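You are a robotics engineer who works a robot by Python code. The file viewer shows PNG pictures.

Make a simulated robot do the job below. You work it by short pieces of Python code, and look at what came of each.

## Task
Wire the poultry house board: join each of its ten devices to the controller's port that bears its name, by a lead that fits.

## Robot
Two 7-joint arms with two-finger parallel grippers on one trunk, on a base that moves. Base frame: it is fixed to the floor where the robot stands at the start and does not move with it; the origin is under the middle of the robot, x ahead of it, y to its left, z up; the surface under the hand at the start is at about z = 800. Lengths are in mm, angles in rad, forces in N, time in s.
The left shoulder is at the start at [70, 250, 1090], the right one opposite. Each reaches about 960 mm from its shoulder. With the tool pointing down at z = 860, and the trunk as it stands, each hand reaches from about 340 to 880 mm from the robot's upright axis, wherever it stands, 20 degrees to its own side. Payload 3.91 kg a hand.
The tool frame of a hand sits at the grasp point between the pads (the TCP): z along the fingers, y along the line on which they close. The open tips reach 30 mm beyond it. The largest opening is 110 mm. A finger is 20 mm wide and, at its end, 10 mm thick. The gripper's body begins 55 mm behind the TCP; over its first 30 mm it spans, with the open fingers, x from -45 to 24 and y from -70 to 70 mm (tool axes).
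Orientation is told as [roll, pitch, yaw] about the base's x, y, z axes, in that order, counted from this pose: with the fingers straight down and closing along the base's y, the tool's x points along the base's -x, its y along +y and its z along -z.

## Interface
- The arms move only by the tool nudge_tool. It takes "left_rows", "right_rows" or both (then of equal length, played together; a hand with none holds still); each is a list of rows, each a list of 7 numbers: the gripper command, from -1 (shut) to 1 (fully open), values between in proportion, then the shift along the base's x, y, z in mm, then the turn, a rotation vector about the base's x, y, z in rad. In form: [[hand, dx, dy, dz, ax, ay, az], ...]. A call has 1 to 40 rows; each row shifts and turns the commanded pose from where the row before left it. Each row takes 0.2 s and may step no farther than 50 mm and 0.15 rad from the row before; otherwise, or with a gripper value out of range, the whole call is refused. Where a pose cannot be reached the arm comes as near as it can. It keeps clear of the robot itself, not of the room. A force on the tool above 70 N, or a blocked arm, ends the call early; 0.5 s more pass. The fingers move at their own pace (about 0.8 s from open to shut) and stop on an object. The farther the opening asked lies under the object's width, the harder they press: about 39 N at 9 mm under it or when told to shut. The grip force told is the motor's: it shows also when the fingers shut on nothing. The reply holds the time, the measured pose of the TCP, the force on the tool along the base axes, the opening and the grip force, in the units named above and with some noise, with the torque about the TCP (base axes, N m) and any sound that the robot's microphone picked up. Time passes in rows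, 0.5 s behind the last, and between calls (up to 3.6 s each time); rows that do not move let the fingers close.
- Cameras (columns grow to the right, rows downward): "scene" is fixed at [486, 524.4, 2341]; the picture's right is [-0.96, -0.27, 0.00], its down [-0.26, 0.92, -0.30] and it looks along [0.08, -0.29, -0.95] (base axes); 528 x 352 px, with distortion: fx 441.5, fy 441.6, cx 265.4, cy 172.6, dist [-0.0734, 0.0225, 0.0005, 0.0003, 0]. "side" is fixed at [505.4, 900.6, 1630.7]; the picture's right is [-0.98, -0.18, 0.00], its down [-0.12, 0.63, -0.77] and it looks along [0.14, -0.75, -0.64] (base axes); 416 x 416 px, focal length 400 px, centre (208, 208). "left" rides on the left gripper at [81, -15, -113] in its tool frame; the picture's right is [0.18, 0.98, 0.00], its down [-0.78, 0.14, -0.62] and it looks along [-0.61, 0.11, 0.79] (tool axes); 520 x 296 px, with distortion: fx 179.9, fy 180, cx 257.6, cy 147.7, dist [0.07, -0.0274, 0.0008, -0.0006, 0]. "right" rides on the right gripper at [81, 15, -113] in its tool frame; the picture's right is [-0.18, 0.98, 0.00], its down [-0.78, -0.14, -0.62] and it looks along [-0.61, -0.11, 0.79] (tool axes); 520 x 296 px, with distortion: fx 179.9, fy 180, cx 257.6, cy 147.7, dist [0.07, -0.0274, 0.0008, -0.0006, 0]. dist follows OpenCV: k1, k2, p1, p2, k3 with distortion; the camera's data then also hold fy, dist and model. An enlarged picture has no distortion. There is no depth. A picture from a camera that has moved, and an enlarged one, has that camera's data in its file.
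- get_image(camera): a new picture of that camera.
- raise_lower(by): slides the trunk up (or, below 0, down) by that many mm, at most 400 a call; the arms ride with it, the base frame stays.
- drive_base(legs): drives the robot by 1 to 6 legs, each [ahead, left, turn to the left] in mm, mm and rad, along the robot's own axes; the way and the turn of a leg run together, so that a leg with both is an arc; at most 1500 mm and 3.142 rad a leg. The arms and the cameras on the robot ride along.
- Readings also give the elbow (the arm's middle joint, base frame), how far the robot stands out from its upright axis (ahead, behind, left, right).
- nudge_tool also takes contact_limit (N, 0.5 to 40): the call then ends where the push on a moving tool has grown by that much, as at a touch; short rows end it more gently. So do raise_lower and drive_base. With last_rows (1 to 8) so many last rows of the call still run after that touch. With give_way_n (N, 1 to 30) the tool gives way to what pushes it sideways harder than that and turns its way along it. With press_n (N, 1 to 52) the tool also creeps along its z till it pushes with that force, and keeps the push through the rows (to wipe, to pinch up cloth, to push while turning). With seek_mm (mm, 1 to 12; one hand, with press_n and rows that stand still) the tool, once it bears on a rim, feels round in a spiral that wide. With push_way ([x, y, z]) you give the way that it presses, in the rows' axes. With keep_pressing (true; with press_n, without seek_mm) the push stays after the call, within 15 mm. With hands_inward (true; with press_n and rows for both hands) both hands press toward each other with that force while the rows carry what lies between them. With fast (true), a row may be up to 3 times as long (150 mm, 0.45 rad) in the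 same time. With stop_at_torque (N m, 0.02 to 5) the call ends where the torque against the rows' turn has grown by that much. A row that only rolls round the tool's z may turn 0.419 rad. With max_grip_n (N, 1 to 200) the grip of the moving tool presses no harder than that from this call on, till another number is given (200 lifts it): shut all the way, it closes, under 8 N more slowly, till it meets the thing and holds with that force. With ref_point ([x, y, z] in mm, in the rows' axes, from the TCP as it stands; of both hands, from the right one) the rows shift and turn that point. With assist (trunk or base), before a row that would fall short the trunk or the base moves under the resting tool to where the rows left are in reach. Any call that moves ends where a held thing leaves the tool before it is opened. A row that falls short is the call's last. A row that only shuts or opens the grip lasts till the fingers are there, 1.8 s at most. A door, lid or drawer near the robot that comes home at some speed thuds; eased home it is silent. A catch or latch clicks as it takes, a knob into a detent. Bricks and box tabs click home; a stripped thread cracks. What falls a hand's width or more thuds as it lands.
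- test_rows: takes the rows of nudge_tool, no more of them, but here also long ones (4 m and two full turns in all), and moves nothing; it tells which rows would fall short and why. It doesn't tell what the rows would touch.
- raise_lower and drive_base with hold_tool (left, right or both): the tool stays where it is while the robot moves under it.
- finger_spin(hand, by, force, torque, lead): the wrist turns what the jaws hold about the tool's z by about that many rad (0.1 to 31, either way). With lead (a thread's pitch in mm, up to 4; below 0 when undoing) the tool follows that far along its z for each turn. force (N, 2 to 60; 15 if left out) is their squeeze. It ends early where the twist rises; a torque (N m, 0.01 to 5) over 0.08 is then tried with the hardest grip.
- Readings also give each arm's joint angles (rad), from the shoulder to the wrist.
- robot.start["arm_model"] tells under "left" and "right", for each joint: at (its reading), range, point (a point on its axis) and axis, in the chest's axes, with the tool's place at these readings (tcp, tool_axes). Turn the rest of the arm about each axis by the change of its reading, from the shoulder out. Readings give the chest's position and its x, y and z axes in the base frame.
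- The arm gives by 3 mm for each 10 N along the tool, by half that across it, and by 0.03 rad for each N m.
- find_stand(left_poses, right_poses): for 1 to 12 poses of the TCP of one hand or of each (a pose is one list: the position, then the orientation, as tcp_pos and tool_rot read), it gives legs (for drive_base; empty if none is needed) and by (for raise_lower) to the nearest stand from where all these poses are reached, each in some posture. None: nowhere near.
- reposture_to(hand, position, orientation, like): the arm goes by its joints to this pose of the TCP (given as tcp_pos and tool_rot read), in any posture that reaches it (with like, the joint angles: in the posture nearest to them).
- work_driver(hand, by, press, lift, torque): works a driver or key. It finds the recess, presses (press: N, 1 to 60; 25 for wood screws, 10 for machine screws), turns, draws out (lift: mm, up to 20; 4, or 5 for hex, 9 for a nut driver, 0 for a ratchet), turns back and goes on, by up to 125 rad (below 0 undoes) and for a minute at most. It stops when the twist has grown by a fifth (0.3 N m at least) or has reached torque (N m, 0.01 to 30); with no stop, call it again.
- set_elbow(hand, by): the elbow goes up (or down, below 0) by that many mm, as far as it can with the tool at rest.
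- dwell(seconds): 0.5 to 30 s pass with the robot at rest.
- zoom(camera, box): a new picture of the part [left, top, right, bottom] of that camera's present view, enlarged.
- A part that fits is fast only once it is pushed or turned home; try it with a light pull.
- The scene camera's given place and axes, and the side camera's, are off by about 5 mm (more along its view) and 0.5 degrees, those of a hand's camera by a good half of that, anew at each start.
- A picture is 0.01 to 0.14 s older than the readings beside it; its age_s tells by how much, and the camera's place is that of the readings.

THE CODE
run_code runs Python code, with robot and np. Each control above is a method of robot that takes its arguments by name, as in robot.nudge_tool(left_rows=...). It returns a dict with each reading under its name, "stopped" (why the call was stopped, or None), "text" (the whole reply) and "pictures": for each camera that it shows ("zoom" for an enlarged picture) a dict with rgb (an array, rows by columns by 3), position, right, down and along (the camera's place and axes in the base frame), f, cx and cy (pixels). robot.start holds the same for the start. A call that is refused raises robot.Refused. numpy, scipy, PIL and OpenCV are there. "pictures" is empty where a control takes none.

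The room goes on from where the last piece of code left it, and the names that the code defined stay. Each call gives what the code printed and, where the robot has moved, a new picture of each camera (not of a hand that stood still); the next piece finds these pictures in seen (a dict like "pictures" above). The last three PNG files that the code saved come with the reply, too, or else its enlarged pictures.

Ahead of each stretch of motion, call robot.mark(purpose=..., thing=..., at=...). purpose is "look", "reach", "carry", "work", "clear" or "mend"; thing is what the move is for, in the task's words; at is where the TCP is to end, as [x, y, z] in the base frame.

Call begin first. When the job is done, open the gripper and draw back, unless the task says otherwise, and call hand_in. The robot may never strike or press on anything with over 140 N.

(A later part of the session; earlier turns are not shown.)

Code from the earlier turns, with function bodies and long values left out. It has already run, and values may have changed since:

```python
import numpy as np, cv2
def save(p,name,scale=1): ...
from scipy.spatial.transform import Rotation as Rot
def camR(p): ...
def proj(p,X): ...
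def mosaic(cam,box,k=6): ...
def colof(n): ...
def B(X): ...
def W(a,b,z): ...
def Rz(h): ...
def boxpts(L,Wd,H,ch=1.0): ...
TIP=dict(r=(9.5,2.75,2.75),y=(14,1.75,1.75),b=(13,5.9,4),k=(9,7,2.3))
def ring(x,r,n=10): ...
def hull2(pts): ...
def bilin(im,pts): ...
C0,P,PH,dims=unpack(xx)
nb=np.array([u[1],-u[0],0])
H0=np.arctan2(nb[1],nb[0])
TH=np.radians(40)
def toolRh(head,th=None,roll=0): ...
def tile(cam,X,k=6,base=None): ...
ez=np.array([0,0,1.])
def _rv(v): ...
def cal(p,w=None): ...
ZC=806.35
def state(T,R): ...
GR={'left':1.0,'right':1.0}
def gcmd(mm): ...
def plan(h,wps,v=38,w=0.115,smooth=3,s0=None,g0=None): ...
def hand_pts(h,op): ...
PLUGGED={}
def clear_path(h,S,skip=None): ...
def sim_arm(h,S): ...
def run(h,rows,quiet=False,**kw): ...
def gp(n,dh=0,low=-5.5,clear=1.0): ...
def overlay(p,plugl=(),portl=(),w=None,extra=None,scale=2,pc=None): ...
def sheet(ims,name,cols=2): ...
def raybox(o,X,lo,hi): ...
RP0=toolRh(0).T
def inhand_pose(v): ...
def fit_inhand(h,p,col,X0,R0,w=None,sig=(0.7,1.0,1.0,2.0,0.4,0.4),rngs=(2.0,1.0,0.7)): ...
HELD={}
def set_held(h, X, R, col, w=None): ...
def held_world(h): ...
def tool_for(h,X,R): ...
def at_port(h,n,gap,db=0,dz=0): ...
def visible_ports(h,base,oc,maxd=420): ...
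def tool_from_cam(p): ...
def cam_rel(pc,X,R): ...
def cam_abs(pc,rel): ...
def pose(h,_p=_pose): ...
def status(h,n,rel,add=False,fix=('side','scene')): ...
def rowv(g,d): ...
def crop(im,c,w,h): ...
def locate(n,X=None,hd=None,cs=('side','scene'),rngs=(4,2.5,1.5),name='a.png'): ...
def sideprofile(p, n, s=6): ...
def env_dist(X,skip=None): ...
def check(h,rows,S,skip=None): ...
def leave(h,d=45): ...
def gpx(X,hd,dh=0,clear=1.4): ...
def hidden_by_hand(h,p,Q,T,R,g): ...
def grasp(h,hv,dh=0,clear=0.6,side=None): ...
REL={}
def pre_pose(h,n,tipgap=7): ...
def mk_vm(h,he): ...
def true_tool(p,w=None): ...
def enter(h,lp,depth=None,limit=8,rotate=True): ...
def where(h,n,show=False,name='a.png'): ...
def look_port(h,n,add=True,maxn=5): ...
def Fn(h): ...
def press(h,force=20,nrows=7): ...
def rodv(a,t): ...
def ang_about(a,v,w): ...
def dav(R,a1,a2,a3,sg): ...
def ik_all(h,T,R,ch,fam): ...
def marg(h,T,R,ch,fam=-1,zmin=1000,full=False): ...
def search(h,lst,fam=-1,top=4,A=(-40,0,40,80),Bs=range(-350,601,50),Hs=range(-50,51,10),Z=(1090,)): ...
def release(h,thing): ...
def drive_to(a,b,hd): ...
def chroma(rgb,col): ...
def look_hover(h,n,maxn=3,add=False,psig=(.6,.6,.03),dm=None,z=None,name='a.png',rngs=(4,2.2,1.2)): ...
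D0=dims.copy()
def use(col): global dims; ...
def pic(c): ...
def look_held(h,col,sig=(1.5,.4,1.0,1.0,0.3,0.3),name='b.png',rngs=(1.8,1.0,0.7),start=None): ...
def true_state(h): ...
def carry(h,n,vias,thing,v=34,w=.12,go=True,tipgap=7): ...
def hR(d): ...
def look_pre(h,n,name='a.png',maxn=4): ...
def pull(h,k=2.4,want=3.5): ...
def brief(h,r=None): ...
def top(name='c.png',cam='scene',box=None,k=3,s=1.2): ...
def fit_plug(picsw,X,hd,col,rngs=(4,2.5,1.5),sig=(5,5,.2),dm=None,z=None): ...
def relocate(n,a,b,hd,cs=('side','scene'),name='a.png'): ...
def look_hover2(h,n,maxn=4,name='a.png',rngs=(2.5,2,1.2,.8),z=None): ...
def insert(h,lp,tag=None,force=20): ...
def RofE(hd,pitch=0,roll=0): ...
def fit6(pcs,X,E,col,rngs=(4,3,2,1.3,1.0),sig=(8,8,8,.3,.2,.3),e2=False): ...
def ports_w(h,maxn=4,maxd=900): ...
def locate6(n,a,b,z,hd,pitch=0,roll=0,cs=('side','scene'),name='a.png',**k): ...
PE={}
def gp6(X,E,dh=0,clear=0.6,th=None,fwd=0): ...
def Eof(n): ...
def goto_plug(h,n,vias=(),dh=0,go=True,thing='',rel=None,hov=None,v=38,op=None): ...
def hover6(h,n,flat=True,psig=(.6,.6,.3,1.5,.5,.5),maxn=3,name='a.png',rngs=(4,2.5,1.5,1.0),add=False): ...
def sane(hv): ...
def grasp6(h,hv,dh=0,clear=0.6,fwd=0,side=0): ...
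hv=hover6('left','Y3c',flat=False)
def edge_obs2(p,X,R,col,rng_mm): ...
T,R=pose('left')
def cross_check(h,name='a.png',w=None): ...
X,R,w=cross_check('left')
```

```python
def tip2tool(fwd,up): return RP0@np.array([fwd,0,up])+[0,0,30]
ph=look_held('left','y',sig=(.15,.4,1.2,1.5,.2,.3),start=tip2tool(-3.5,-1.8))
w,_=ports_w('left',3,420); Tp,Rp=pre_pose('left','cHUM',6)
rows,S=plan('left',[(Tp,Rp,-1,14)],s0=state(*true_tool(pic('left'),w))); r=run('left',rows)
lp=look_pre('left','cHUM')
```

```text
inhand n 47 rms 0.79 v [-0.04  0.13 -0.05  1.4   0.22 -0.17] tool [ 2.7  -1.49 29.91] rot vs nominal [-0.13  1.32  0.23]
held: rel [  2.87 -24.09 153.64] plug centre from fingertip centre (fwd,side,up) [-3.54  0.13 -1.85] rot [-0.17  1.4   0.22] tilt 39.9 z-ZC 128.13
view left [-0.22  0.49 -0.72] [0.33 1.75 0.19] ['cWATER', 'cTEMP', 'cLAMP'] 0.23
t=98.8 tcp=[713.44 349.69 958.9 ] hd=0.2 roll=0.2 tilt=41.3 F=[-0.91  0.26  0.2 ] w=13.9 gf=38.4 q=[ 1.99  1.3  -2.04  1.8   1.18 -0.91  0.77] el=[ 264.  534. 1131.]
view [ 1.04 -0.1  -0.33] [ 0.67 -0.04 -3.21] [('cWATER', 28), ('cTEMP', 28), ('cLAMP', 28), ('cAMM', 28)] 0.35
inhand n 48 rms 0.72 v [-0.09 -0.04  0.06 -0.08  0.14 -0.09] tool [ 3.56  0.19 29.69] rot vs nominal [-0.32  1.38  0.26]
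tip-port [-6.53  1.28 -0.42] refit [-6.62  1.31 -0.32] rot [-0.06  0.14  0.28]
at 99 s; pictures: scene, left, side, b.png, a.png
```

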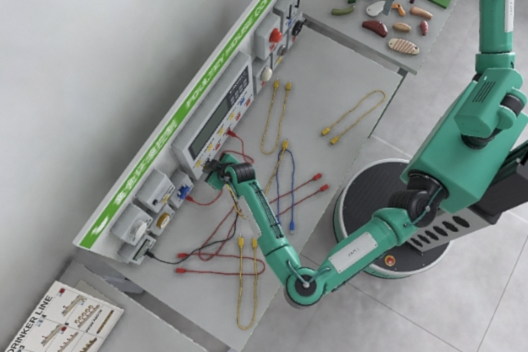

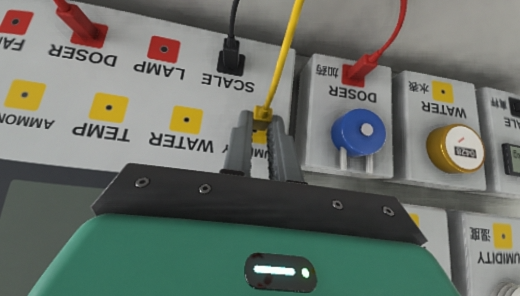

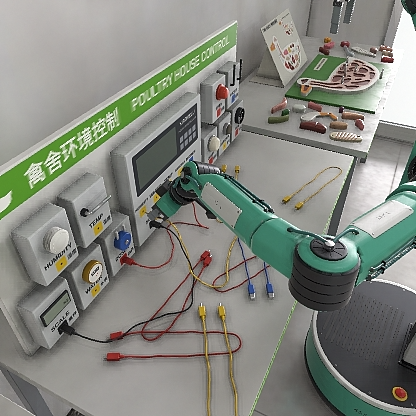

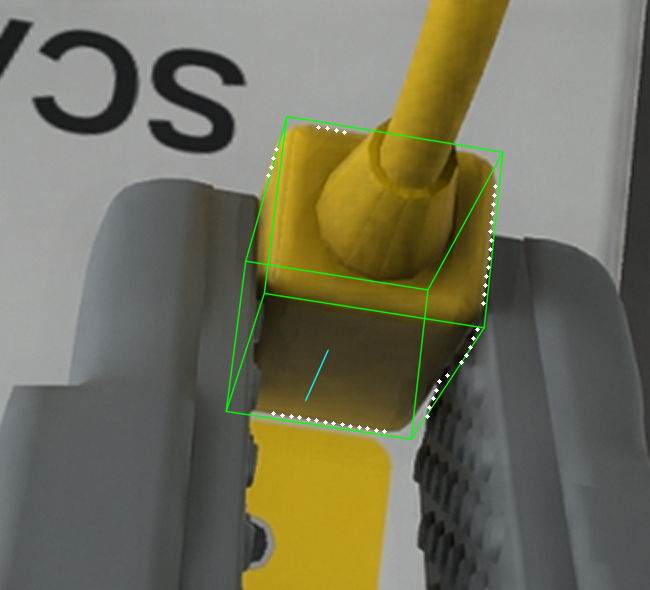

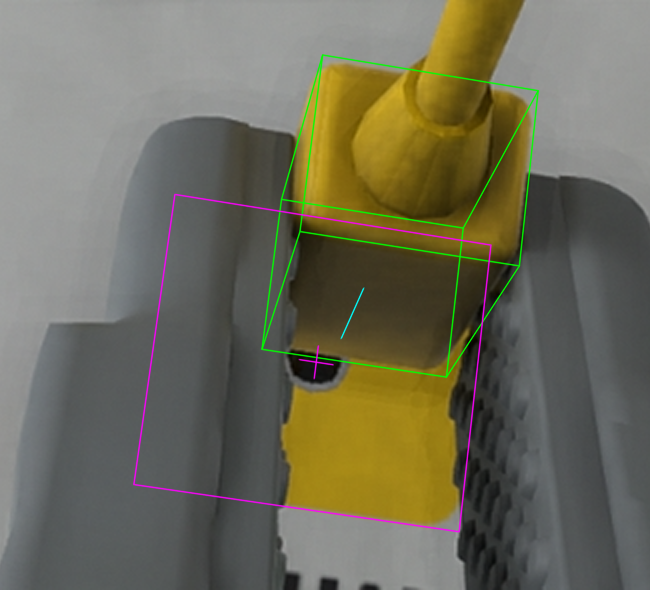

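```python
def insert(h,lp,tag=None,force=20,k=2.35):
    n=lp['n']; col=colof(n); r=enter(h,lp); wh=where(h,n,show=True)
    if wh['dtip'][0]<2.5 or np.hypot(*wh['dtip'][1:])>1.2:
        print('NOT IN'); return False,wh
    ok=press(h,force); print('snap',ok)
    if not ok: return False,where(h,n,show=True)
    f=pull(h,k)
    if f<1.5: f=pull(h,k)
    wh=where(h,n,show=True); good=f>1.2 and wh['front'][0]>-2
    if good: PLUGGED[n]=tag
    print('HOME' if good else 'CHECK'); return good,wh
ok,wh=insert('left',lp,'Y3b')
ps=top()
```

```text
t=101.7 tcp=[727.25 347.91 959.8 ] hd=0.1 roll=0.6 tilt=41.1 F=[-1.37  1.9   2.3 ] w=13.9 gf=39.3 q=[ 1.97  1.26 -2.03  1.75  1.19 -0.9   0.76] el=[ 276.  527. 1140.]
   !! ['stopped in row 12 (left hand): the force on the tool changed by as much as was asked; the commanded pose now l']
view [ 1.02 -0.77 -0.22] [-0.83  2.86 -0.84] [('cWATER', 28), ('cTEMP', 28), ('cLAMP', 28)] 0.29
front-port [-5.7   0.08 -0.03] tip-port [ 8.3   0.2  -0.11] rot [0.48 0.32 0.49]
t=103.2 tcp=[733.3  350.04 960.5 ] hd=0.0 roll=0.4 tilt=40.6 F=[-17.44   2.84   1.1 ] w=13.9 gf=39.3 q=[ 1.96  1.24 -2.03  1.72  1.22 -0.9   0.73] el=[ 285.  524. 1142.]
   !! ['heard: snap']
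snap True
pulled 8.9 F [ 1.97  3.68 -0.6 ] None []
view [-0.2  -1.44 -0.63] [-1.77  1.28 -0.67] [('cWATER', 28), ('cTEMP', 28), ('cLAMP', 28)] 0.27
front-port [-1.14 -0.01 -0.03] tip-port [12.86  0.13 -0.02] rot [ 0.4  -0.07  0.57]
HOME
at 105 s; pictures: scene, left, side, a.png, c.png
```

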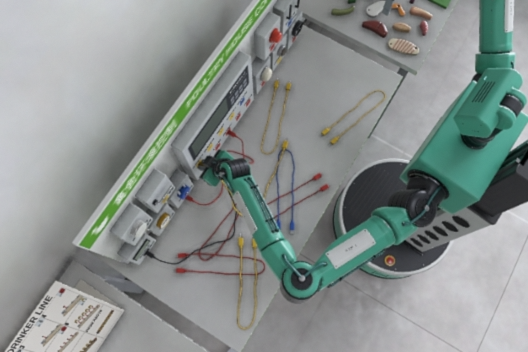

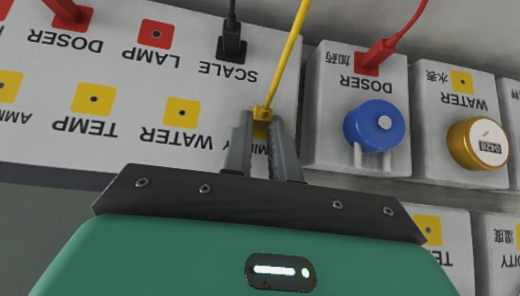

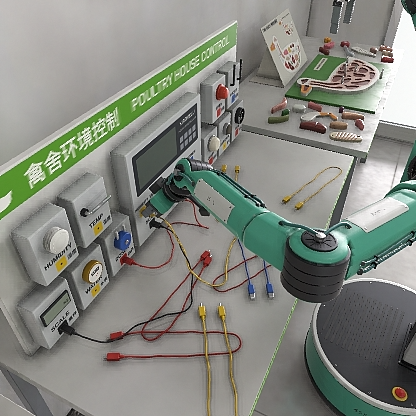

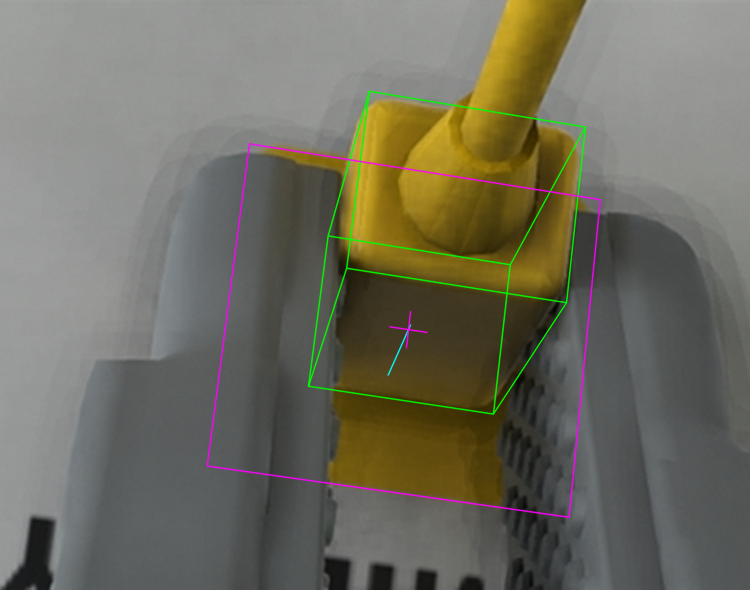

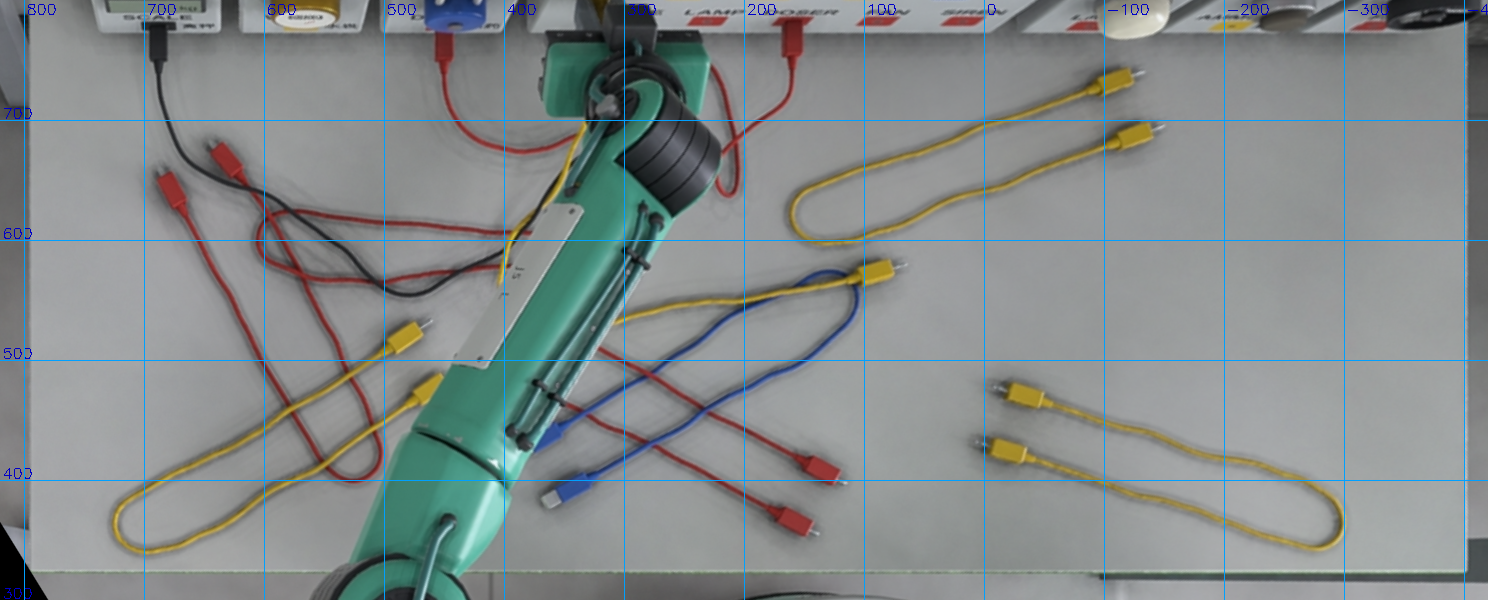

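```python
use('r')
locate6('R3c',598,310,ZC,-93,cs=('side','right'),name='a.png',sig=(4,4,.1,.2,.005,.005))
locate6('R3d',582,326,ZC,-88,cs=('side','right'),name='b.png',sig=(4,4,.1,.2,.005,.005))
m=mosaic('side',[150,195,250,320],5); save(m,'c.png',1.5)
```

```text
view right [-1.43 -1.71  1.78] [ 0.84  2.06 -1.43] ['dFAN', 'dAMM', 'dFAN', 'dAMM', 'cMODEM', 'cSIREN', 'cMODEM', 'cSIREN'] 0.36
fit6 [597.39 311.11 805.77] hd,pitch,roll [-97.48   0.01   0.03] [25, 43] 0.19
view right [-1.41 -1.71  1.81] [ 0.84  2.11 -1.43] ['dFAN', 'dAMM', 'dFAN', 'dAMM', 'cMODEM', 'cSIREN', 'cMODEM', 'cSIREN'] 0.36
fit6 [581.7  327.35 805.74] hd,pitch,roll [-87.54  -0.02   0.02] [25, 51] 0.17
at 105 s; pictures: a.png, b.png, c.png
```

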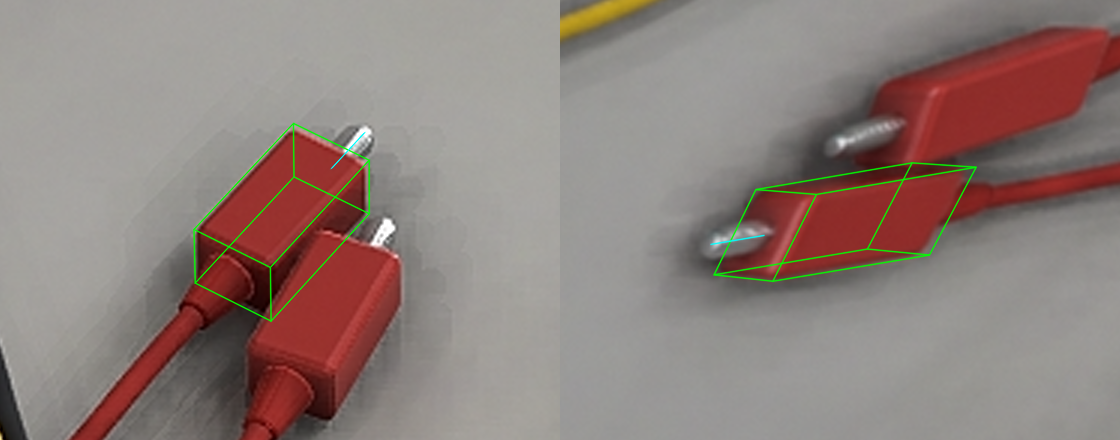

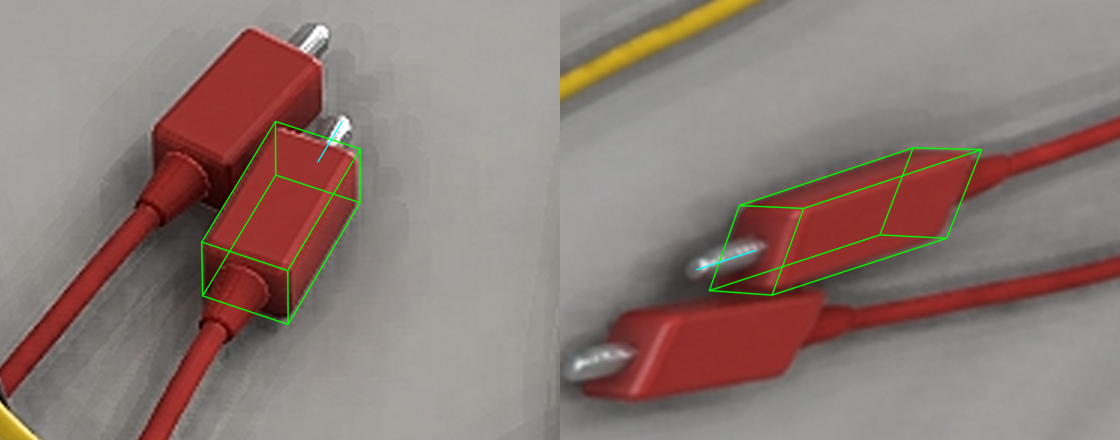

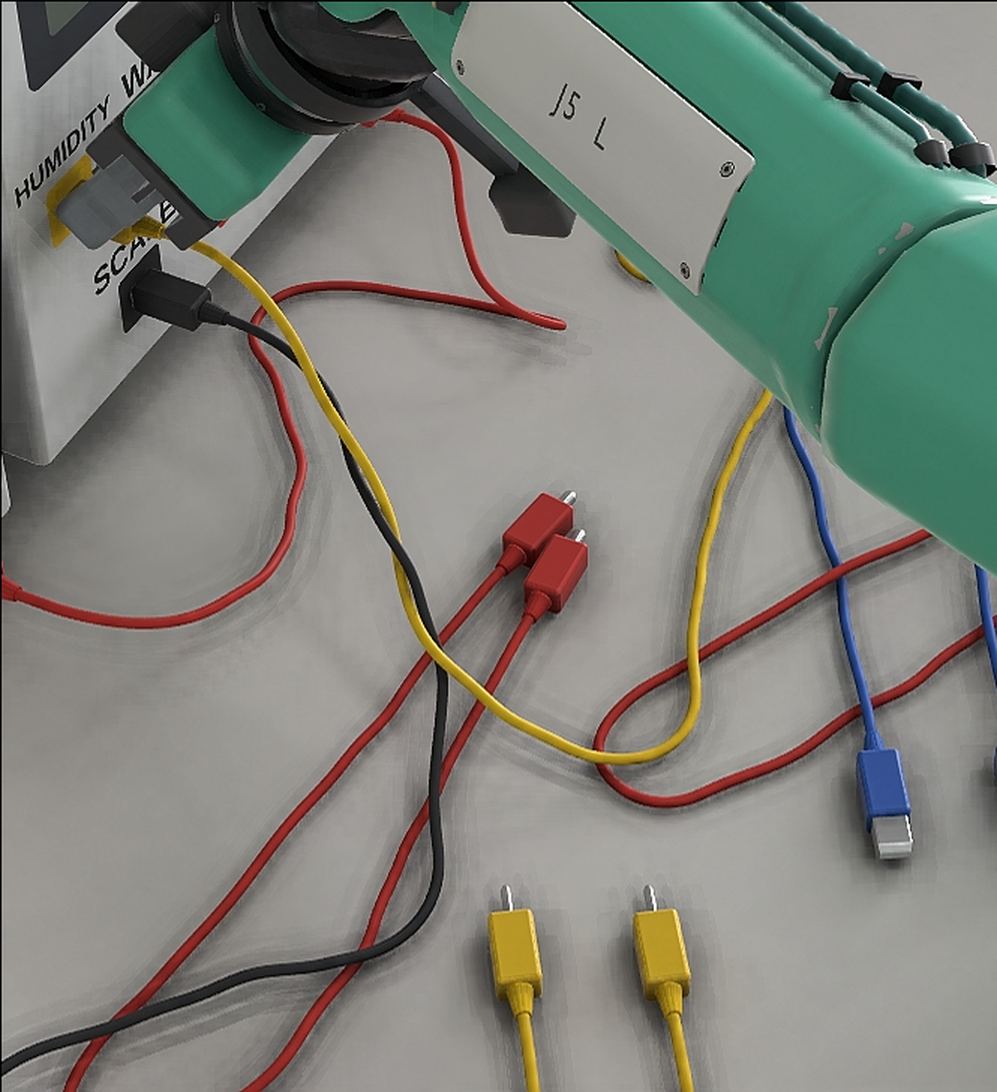

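```python
use('y')
locate6('Y3d',573,90,ZC,-75,cs=('scene','right'),name='c.png',sig=(6,6,1,.3,.03,.03))
```

```text
view right [-1.41 -1.72  1.79] [ 0.85  2.1  -1.41] ['dFAN', 'dAMM', 'dFAN', 'dAMM', 'cMODEM', 'cSIREN', 'cMODEM', 'cSIREN'] 0.36
fit6 [572.7   93.18 806.29] hd,pitch,roll [-74.15   0.26 -11.37] [37, 52] 0.7
at 105 s; pictures: c.png
```

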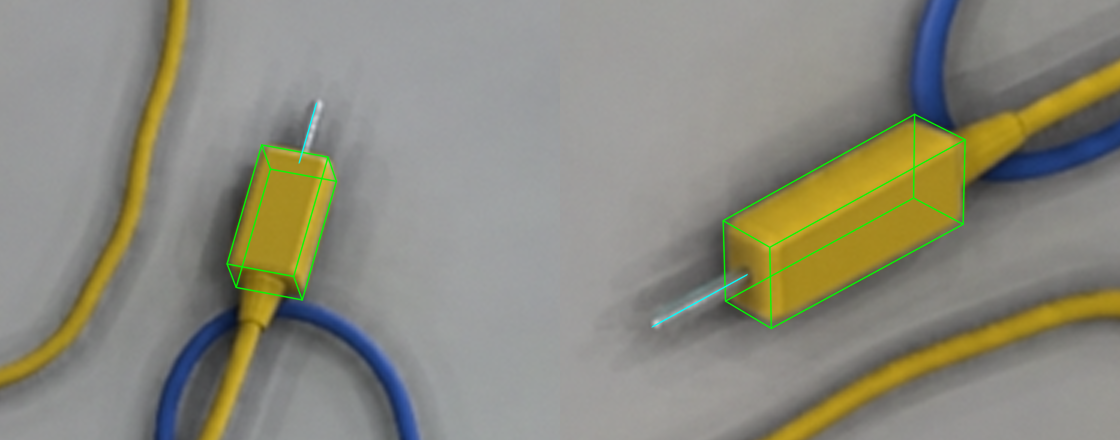

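```python
wr,_=ports_w('right'); X=P['Y3d']; ps3=[tile(c,X,6) for c in('scene','right','side')]; pcs=[cal(ps3[0]),cal(ps3[1],wr)]
ims=[]
for r0 in(0,-25,-60,-90):
    Xf,E=fit6(pcs,X,np.array([PH['Y3d'],0,np.radians(r0)]),'y',sig=(6,6,3,.3,.2,.5),rngs=(3,2,1.3,1,.8))
    ims+=[crop(overlay(p,extra=[(Xf,RofE(*E),'y')],scale=3,pc=pc),proj(pc,Xf)*3,440,330) for p,pc in zip(ps3,pcs)]
ims+=[crop(overlay(p,scale=3),proj(cal(p),X)*3,440,330) for p in ps3]
sheet(ims,'a.png',4)
```

```text
view right [-1.43 -1.71  1.78] [ 0.85  2.07 -1.42] ['dFAN', 'dAMM', 'dFAN', 'dAMM', 'cMODEM', 'cSIREN', 'cMODEM', 'cSIREN'] 0.36
fit6 [572.72  93.15 806.49] hd,pitch,roll [-73.97   0.62 -12.31] [38, 52] 0.09
fit6 [572.72  93.12 806.51] hd,pitch,roll [-74.01   0.55 -12.79] [38, 52] 0.09
fit6 [572.73  93.09 806.51] hd,pitch,roll [-73.96   0.88 -14.05] [39, 52] 0.18
fit6 [572.71  93.12 806.53] hd,pitch,roll [ -73.99    0.62 -118.27] [35, 51] 0.12
at 105 s; pictures: a.png
```

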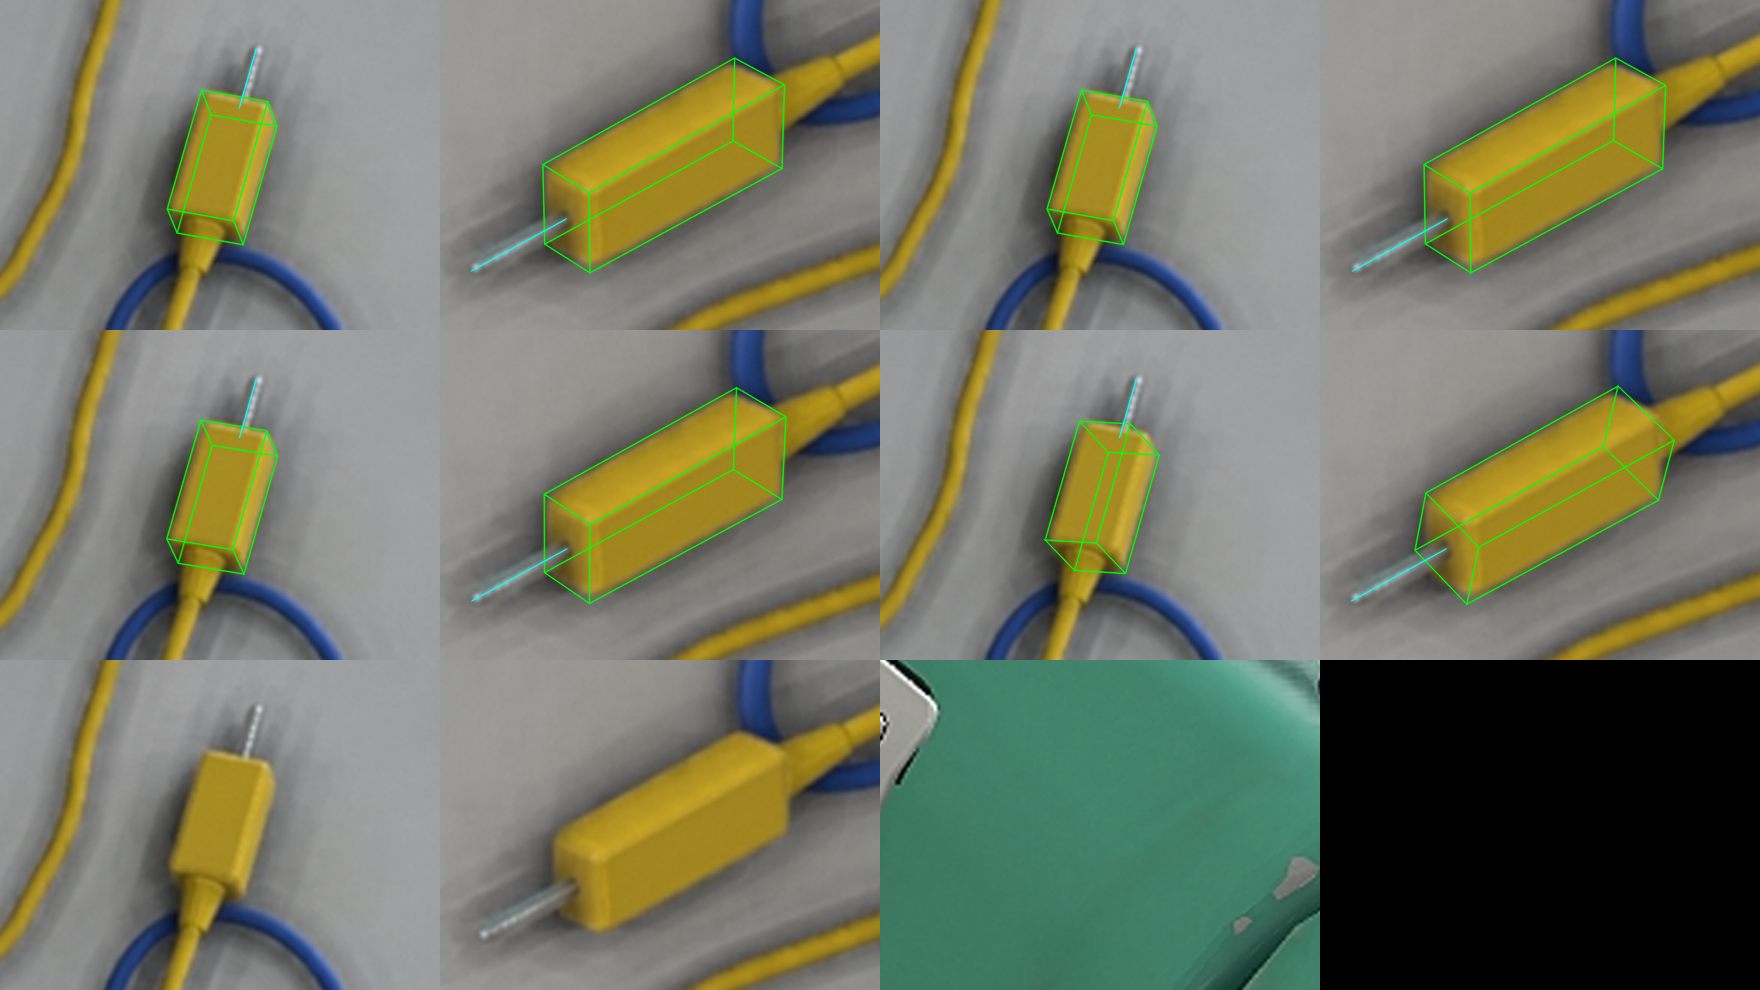

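```python
P['Y3d']=W(572.72,93.13,806.5); PE['Y3d']=np.array([H0+np.radians(-74),np.radians(.6),np.radians(-12.5)]); PH['Y3d']=PE['Y3d'][0]
def gp6(X,E,dh=0,clear=0.6,th=None,fwd=0):
    th=TH if th is None else th
    if X[2]<ZC+2.2 and abs(E[1])<np.radians(3): X=np.array([X[0],X[1],ZC]); E=[E[0],0,0]
    else: E=[E[0],E[1],0]
    Rp=Rz(np.radians(dh))@RofE(*E); R=Rp@toolRh(0,th)
    tip=X+Rp@np.array([-5.5+fwd+10*np.cos(th),0,-D0[2]/2+clear+10*np.sin(th)]); return tip-30*R[:,2],R
r=goto_plug('left','Y3d',vias=[(W(630,230,1000),hR(-35))],rel='cHUM',thing='yellow lead for humidity, second plug')
hv=hover6('left','Y3d',flat=False)
```

```text
18 rows; every row is in reach | f_table=46.4@18 f_face=4.7@0 f_knob=35.6@0 f_plugged=57.8@0 b_face=23.1@0 b_knob=43.4@0 | {'q': array([ 1.77,  1.17, -2.01,  2.04,  1.86, -0.67, -0.52]), 'margin': np.float64(0.45), 'elbow_min': 1117, 'err': np.float64(0.0), 'elbow': array([ 315.,  510., 1117.])}
at grasp {'f_table': 1.4, 'b_table': 23.1} margin 0.5
t=109.2 tcp=[567.17 108.46 874.1 ] hd=-74.2 roll=-0.5 tilt=40.0 F=[ 0.3  0.4 -0.9] w=33.6 gf=0.1 q=[ 1.77  1.18 -2.01  2.05  1.87 -0.67 -0.52] el=[ 313.  509. 1116.]
hover Y3d w [-0.05 -0.65  0.15] [ 0.35 -0.15 -0.16] ['cAMM', 'cFAN', 'cSIREN'] 26 edge px 0.57 plug moved [ 0.1  -0.19  0.08] [-0.52 -0.16  0.16] true-read [ 0.83 -1.66 -0.7 ]
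at 109 s; pictures: scene, left, side, a.png
```

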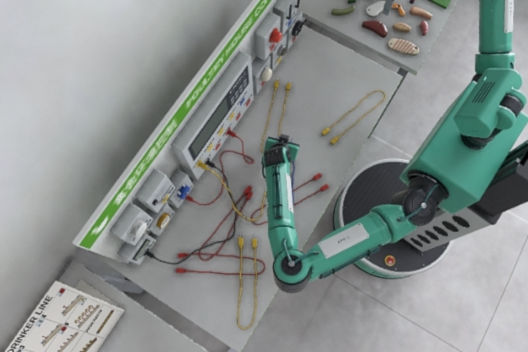

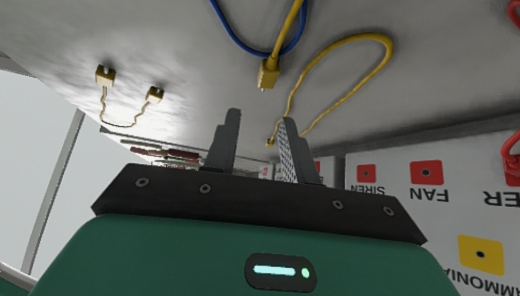

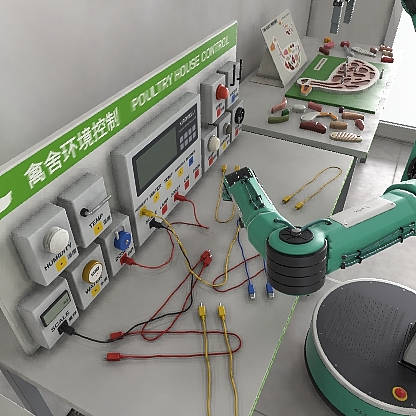

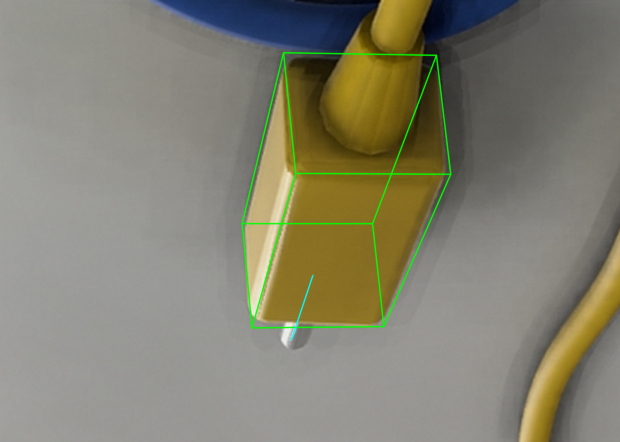

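```python
def grasp6(h,hv,dh=0,clear=0.6,fwd=0,side=0,op=None):
    g=GR[h] if op is None else gcmd(op)
    T,R=gp6(hv['X'],hv['E'],dh,clear,fwd=fwd); T=T+R[:,1]*side; s0=state(hv['T'],hv['R'])
    rows,S=plan(h,[(T+ez*16,R,g,16),(T,R,g,10)],s0=s0)
    for q in rows: q[0]=g
    c=clear_path(h,S); print({k:v for k,v in c.items() if v[0]<20})
    return run(h,rows+[rowv(g,0*nb),rowv(-1,0*nb)])
STD=tip2tool(-2.0,-0.9)
def held(h,col,**k):
    k.setdefault('sig',(.35,.4,1.0,1.2,.2,.3)); k.setdefault('start',STD); return look_held(h,col,**k)
if sane(hv):
    r=grasp6('left',hv,op=28); ph=held('left','y')
```

```text
{'f_table': (0.6, 6)}
t=111.2 tcp=[566.21 111.82 830.8 ] hd=-74.8 roll=0.1 tilt=40.3 F=[ 0.36  0.21 -0.9 ] w=13.9 gf=39.5 q=[ 1.66  1.16 -2.02  2.02  1.82 -0.58 -0.58] el=[ 321.  506. 1105.]
inhand n 47 rms 0.9 v [ 0.06  0.01  1.    4.44 -0.    0.15] tool [ 1.77  0.61 29.33] rot vs nominal [0.24 4.51 0.04]
held: rel [  2.3  -21.9  154.76] plug centre from fingertip centre (fwd,side,up) [-1.94  0.01  0.1 ] rot [ 0.15  4.44 -0.  ] tilt 40.27 z-ZC 1.51
at 111 s; pictures: scene, left, side, b.png
```

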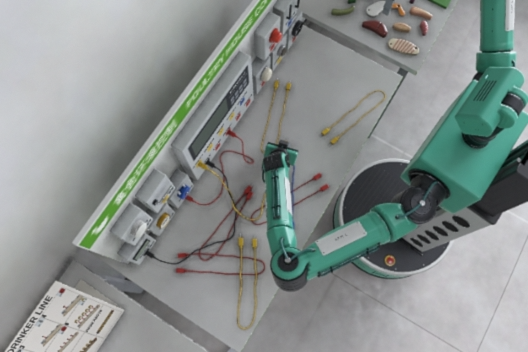

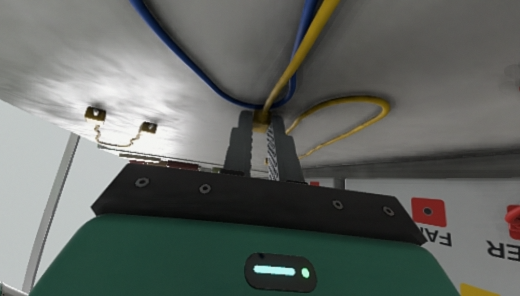

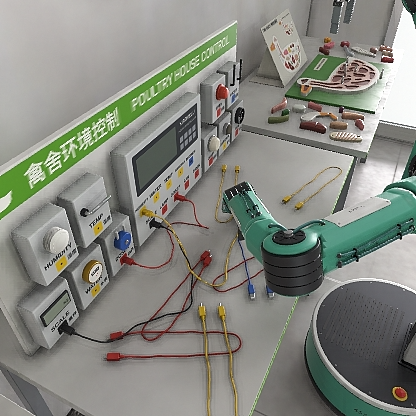

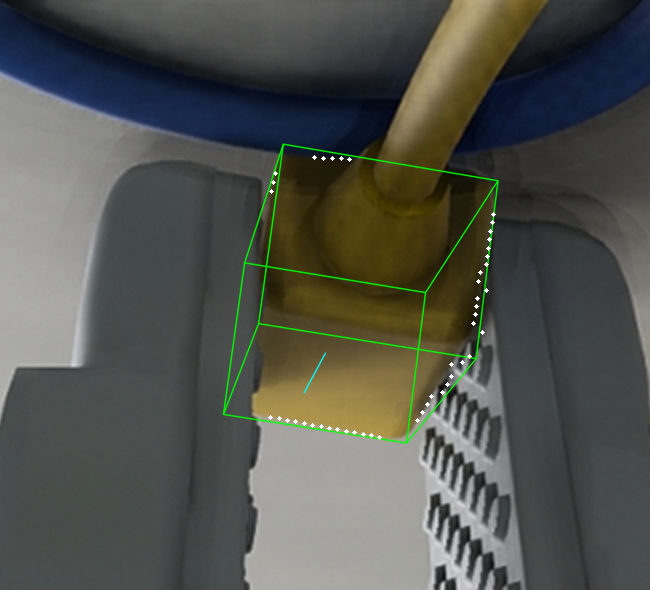

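```python
def look_pre(h,n,name='a.png',maxn=4,refit=True,sig=(.25,.4,.8,1.2,.2,.3)):
    pics,vp,w=look_port(h,n,add=False,maxn=maxn); col=colof(n); pc=cal(pics[0],w); X,R=cam_abs(pc,REL[h])
    Xf,Rf,im=fit_inhand(h,pics[0],col,X,R,w,sig=sig,rngs=(1.5,1.0,.7))
    L=dims[0]/2+TIP[col][0]; print('tip-port: table fit',B(X+R[:,0]*L-P[n]),'refit',B(Xf+Rf[:,0]*L-P[n]),'rot',np.degrees(Rot.from_matrix(Rz(H0).T@R).as_rotvec()),np.degrees(Rot.from_matrix(Rz(H0).T@Rf).as_rotvec()))
    T,Rt=true_tool(pics[0],w)
    sheet([overlay(pics[0],portl=[n],extra=[(X,R,col)],w=w,scale=2)[:,230:830],im[:,230:830]],name)
    mk=lambda X,R:dict(X=X,R=R,tip=X+R[:,0]*L,T=T,Rt=Rt,n=n,w=w,rel=cam_rel(pc,X,R))
    lp=mk(X,R); lp['refit']=mk(Xf,Rf); return lp
def adopt(h,lp):
    lp=lp['refit']; REL[h]=lp['rel']; HELD[h].update(x=lp['Rt'].T@(lp['X']-lp['T']),R=lp['Rt'].T@lp['R']); return lp
T,R=pose('left'); HELD['left']['R']=_rv([0,np.radians(2),0])@RP0
r=carry('left','dHUM',[(T+ez*80,R,22),(W(540,250,1080),hR(-45)),(W(590,540,1120),hR(-10))],'yellow lead to the HUMIDITY device port',v=30,tipgap=9)
lp=look_pre('left','dHUM',sig=(.25,.4,.8,3,.2,.3))
```

```text
31 rows; every row is in reach | f_table=1.0@0 f_face=27.3@31 f_knob=31.3@31 b_table=22.6@0 b_face=45.9@31 b_knob=29.5@31 | {'q': array([ 2.01,  1.41, -1.9 ,  1.13,  1.73, -0.98, -0.22]), 'margin': np.float64(0.36), 'elbow_min': 1087, 'err': np.float64(0.0), 'elbow': array([ 225.,  551., 1128.])}
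t=118.4 tcp=[ 710.43  636.52 1034.1 ] hd=-0.0 roll=0.3 tilt=41.8 F=[-0.41 -0.01  0.  ] w=13.8 gf=39.4 q=[ 1.96  1.42 -1.8   1.14  1.69 -1.02 -0.21] el=[ 222.  549. 1117.]
view [ 0.65 -0.3  -0.56] [0.04 0.1  0.2 ] [('dTEMP', 28)] 0.14
inhand n 46 rms 0.72 v [-0.09  0.09 -0.55 -3.43  0.03 -0.04] tool [ 2.05 -0.66 28.42] rot vs nominal [0.09 1.12 0.02]
tip-port: table fit [-9.05 -0.6  -0.89] refit [-9.13 -0.5   0.23] rot [ 0.39  2.72 -0.05] [ 0.35 -0.7  -0.03]
at 118 s; pictures: scene, left, side, a.png
```

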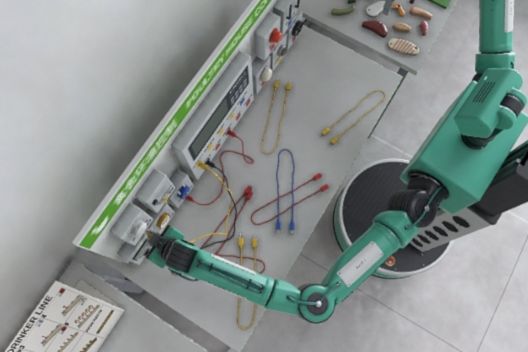

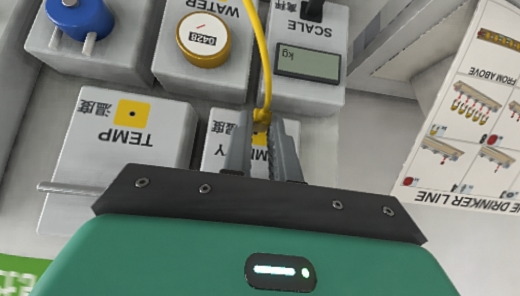

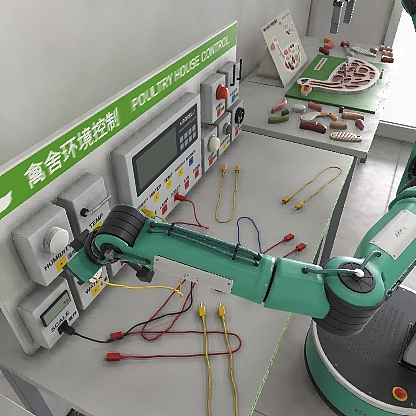

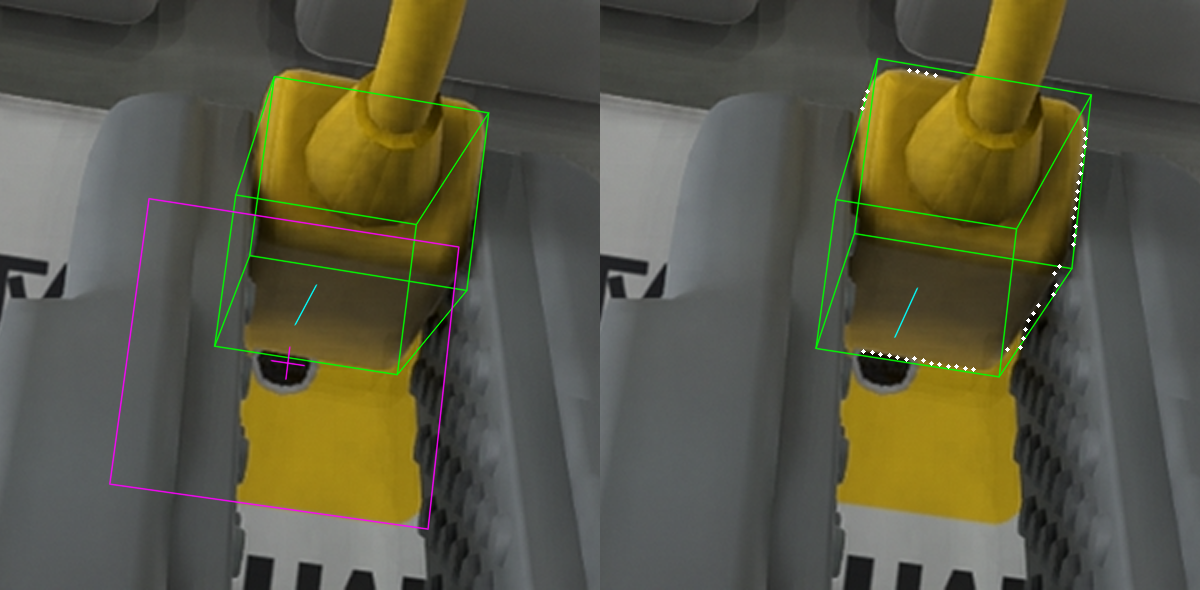

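```python
lp=adopt('left',lp)
ok,wh=insert('left',lp,'Y3a',k=2.1)
ps=top()
```

```text
t=121.1 tcp=[ 726.    637.31 1036.3 ] hd=-0.3 roll=-0.3 tilt=41.1 F=[-2.51 -0.3   1.2 ] w=13.8 gf=39.8 q=[ 1.93  1.36 -1.78  1.06  1.73 -1.02 -0.24] el=[ 245.  544. 1121.]
   !! ['stopped in row 11 (left hand): the force on the tool changed by as much as was asked; the commanded pose now l']
view [ 1.53  0.71 -0.34] [ 0.22 -0.04  0.64] [('dTEMP', 28)] 0.25
front-port [-5.92 -0.26  0.33] tip-port [ 8.08 -0.29  0.34] rot [-0.11 -0.01 -0.09]
t=122.9 tcp=[ 731.91  637.02 1037.  ] hd=-0.3 roll=-0.5 tilt=40.3 F=[-19.69  -4.98   0.3 ] w=13.8 gf=39.0 q=[ 1.92  1.33 -1.78  1.01  1.75 -1.04 -0.26] el=[ 255.  537. 1127.]
   !! ['heard: snap']
snap True
pulled 11.0 F [ 7.09  2.12 -0.9 ] None []
view [ 0.58 -0.54 -1.03] [0.26 0.17 0.12] [('dTEMP', 28)] 0.2
front-port [-1.6  -0.2   0.33] tip-port [12.4  -0.09  0.45] rot [-0.   -0.47  0.42]
HOME
at 125 s; pictures: scene, left, side, a.png, c.png
```

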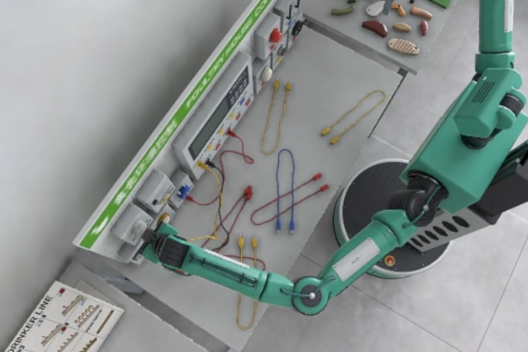

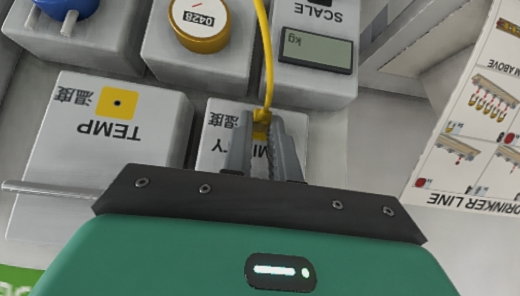

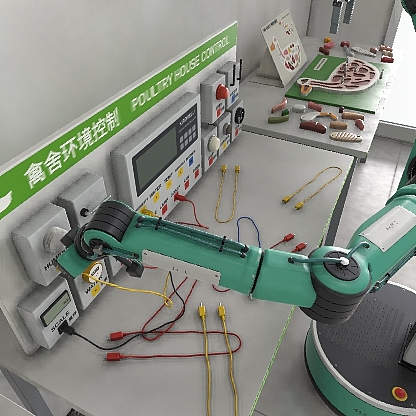

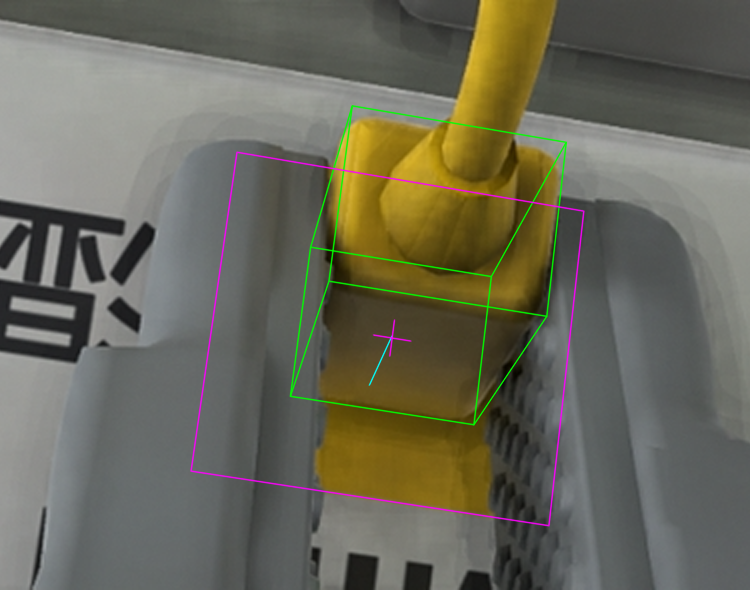

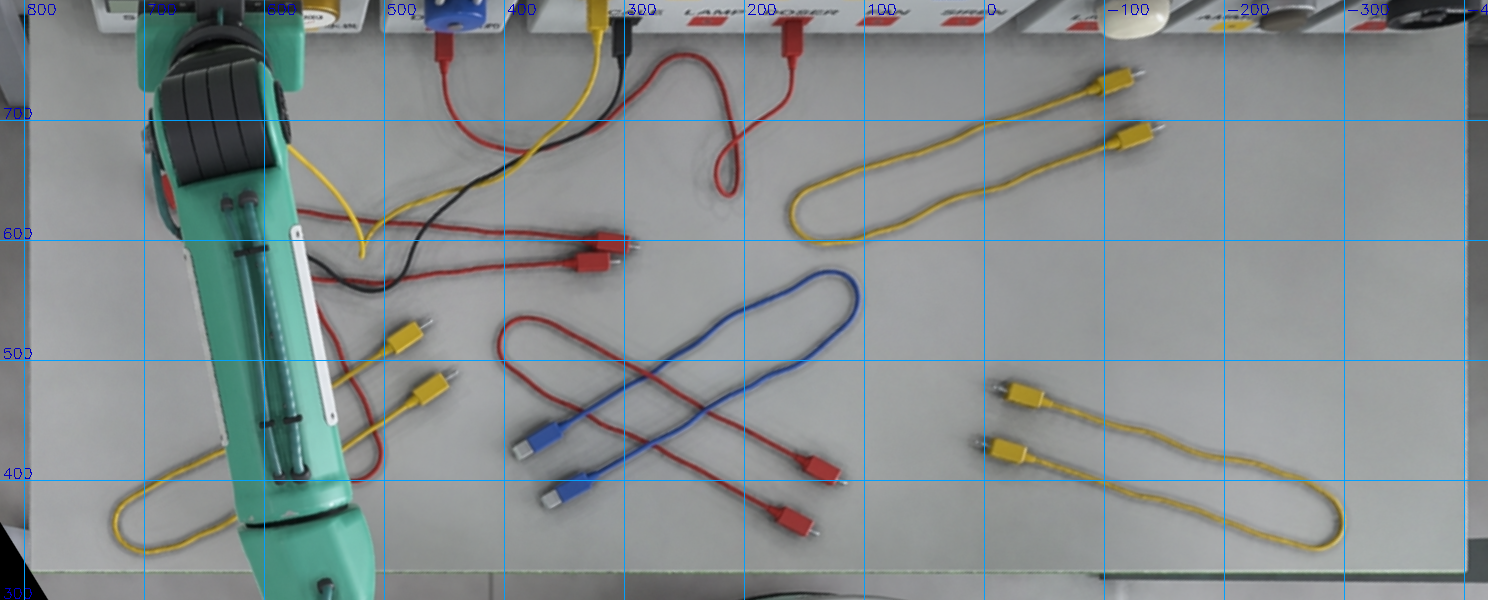

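```python
X,h_=locate('Y2a',cs=('scene',)); X,h_=locate('Y2b',cs=('scene',))
for n in('Y2a','Y2b'):
    for dh in(0,8,12,16,20):
        T,R=gp6(P[n],Eof(n),dh); out=[]
        for off in(0*ez,16*ez,45*ez-12*nb):
            c=clear_path('left',[np.r_[state(T+off,R),gcmd(30)]]); out.append({k:v[0] for k,v in c.items() if v[0]<25 and 'table' not in k})
        print(n,dh,out)
```

```text
Y2a at [ 731.8  -106.32  805.78] -70.9 moved [ 0.17 -0.28  0.  ] -0.8 [39] 0.23
Y2b at [ 686.42 -122.46  805.78] -70.9 moved [ 0.08 -0.23  0.  ] -0.9 [39] 0.28
Y2a 0 [{'f_face': 6.2, 'b_face': -7.3, 'b_knob': 0.0}, {'f_face': 6.2, 'b_face': -7.3, 'b_knob': 0.0}, {'f_face': 18.2, 'f_knob': 24.2, 'b_face': 4.7, 'b_knob': 0.0}]
Y2a 8 [{'f_face': 6.4, 'b_face': 0.0, 'b_knob': 0.0}, {'f_face': 6.4, 'b_face': 0.0, 'b_knob': 0.0}, {'f_face': 18.4, 'f_knob': 23.0, 'b_face': 12.0, 'b_knob': 0.0}]
Y2a 12 [{'f_face': 6.7, 'b_face': 4.0, 'b_knob': 0.0}, {'f_face': 6.7, 'b_face': 4.0, 'b_knob': 0.0}, {'f_face': 18.7, 'f_knob': 22.6, 'b_face': 16.0, 'b_knob': 0.0}]
Y2a 16 [{'f_face': 7.1, 'b_face': 8.1, 'b_knob': 1.2}, {'f_face': 7.1, 'b_face': 8.1, 'b_knob': 0.0}, {'f_face': 19.1, 'f_knob': 22.3, 'b_face': 20.1, 'b_knob': 0.0}]
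Y2a 20 [{'f_face': 7.6, 'b_face': 12.3, 'b_knob': 3.6}, {'f_face': 7.6, 'b_face': 12.3, 'b_knob': 0.0}, {'f_face': 19.6, 'f_knob': 22.3, 'b_face': 24.3, 'b_knob': 0.0}]
Y2b 0 [{'b_knob': 14.5}, {'b_knob': 11.1}, {'b_knob': 23.1}]
Y2b 8 [{'b_knob': 22.0}, {'b_knob': 18.5}, {}]
Y2b 12 [{}, {'b_knob': 22.4}, {}]
Y2b 16 [{}, {}, {}]
Y2b 20 [{}, {}, {}]
at 125 s; pictures: a.png
```

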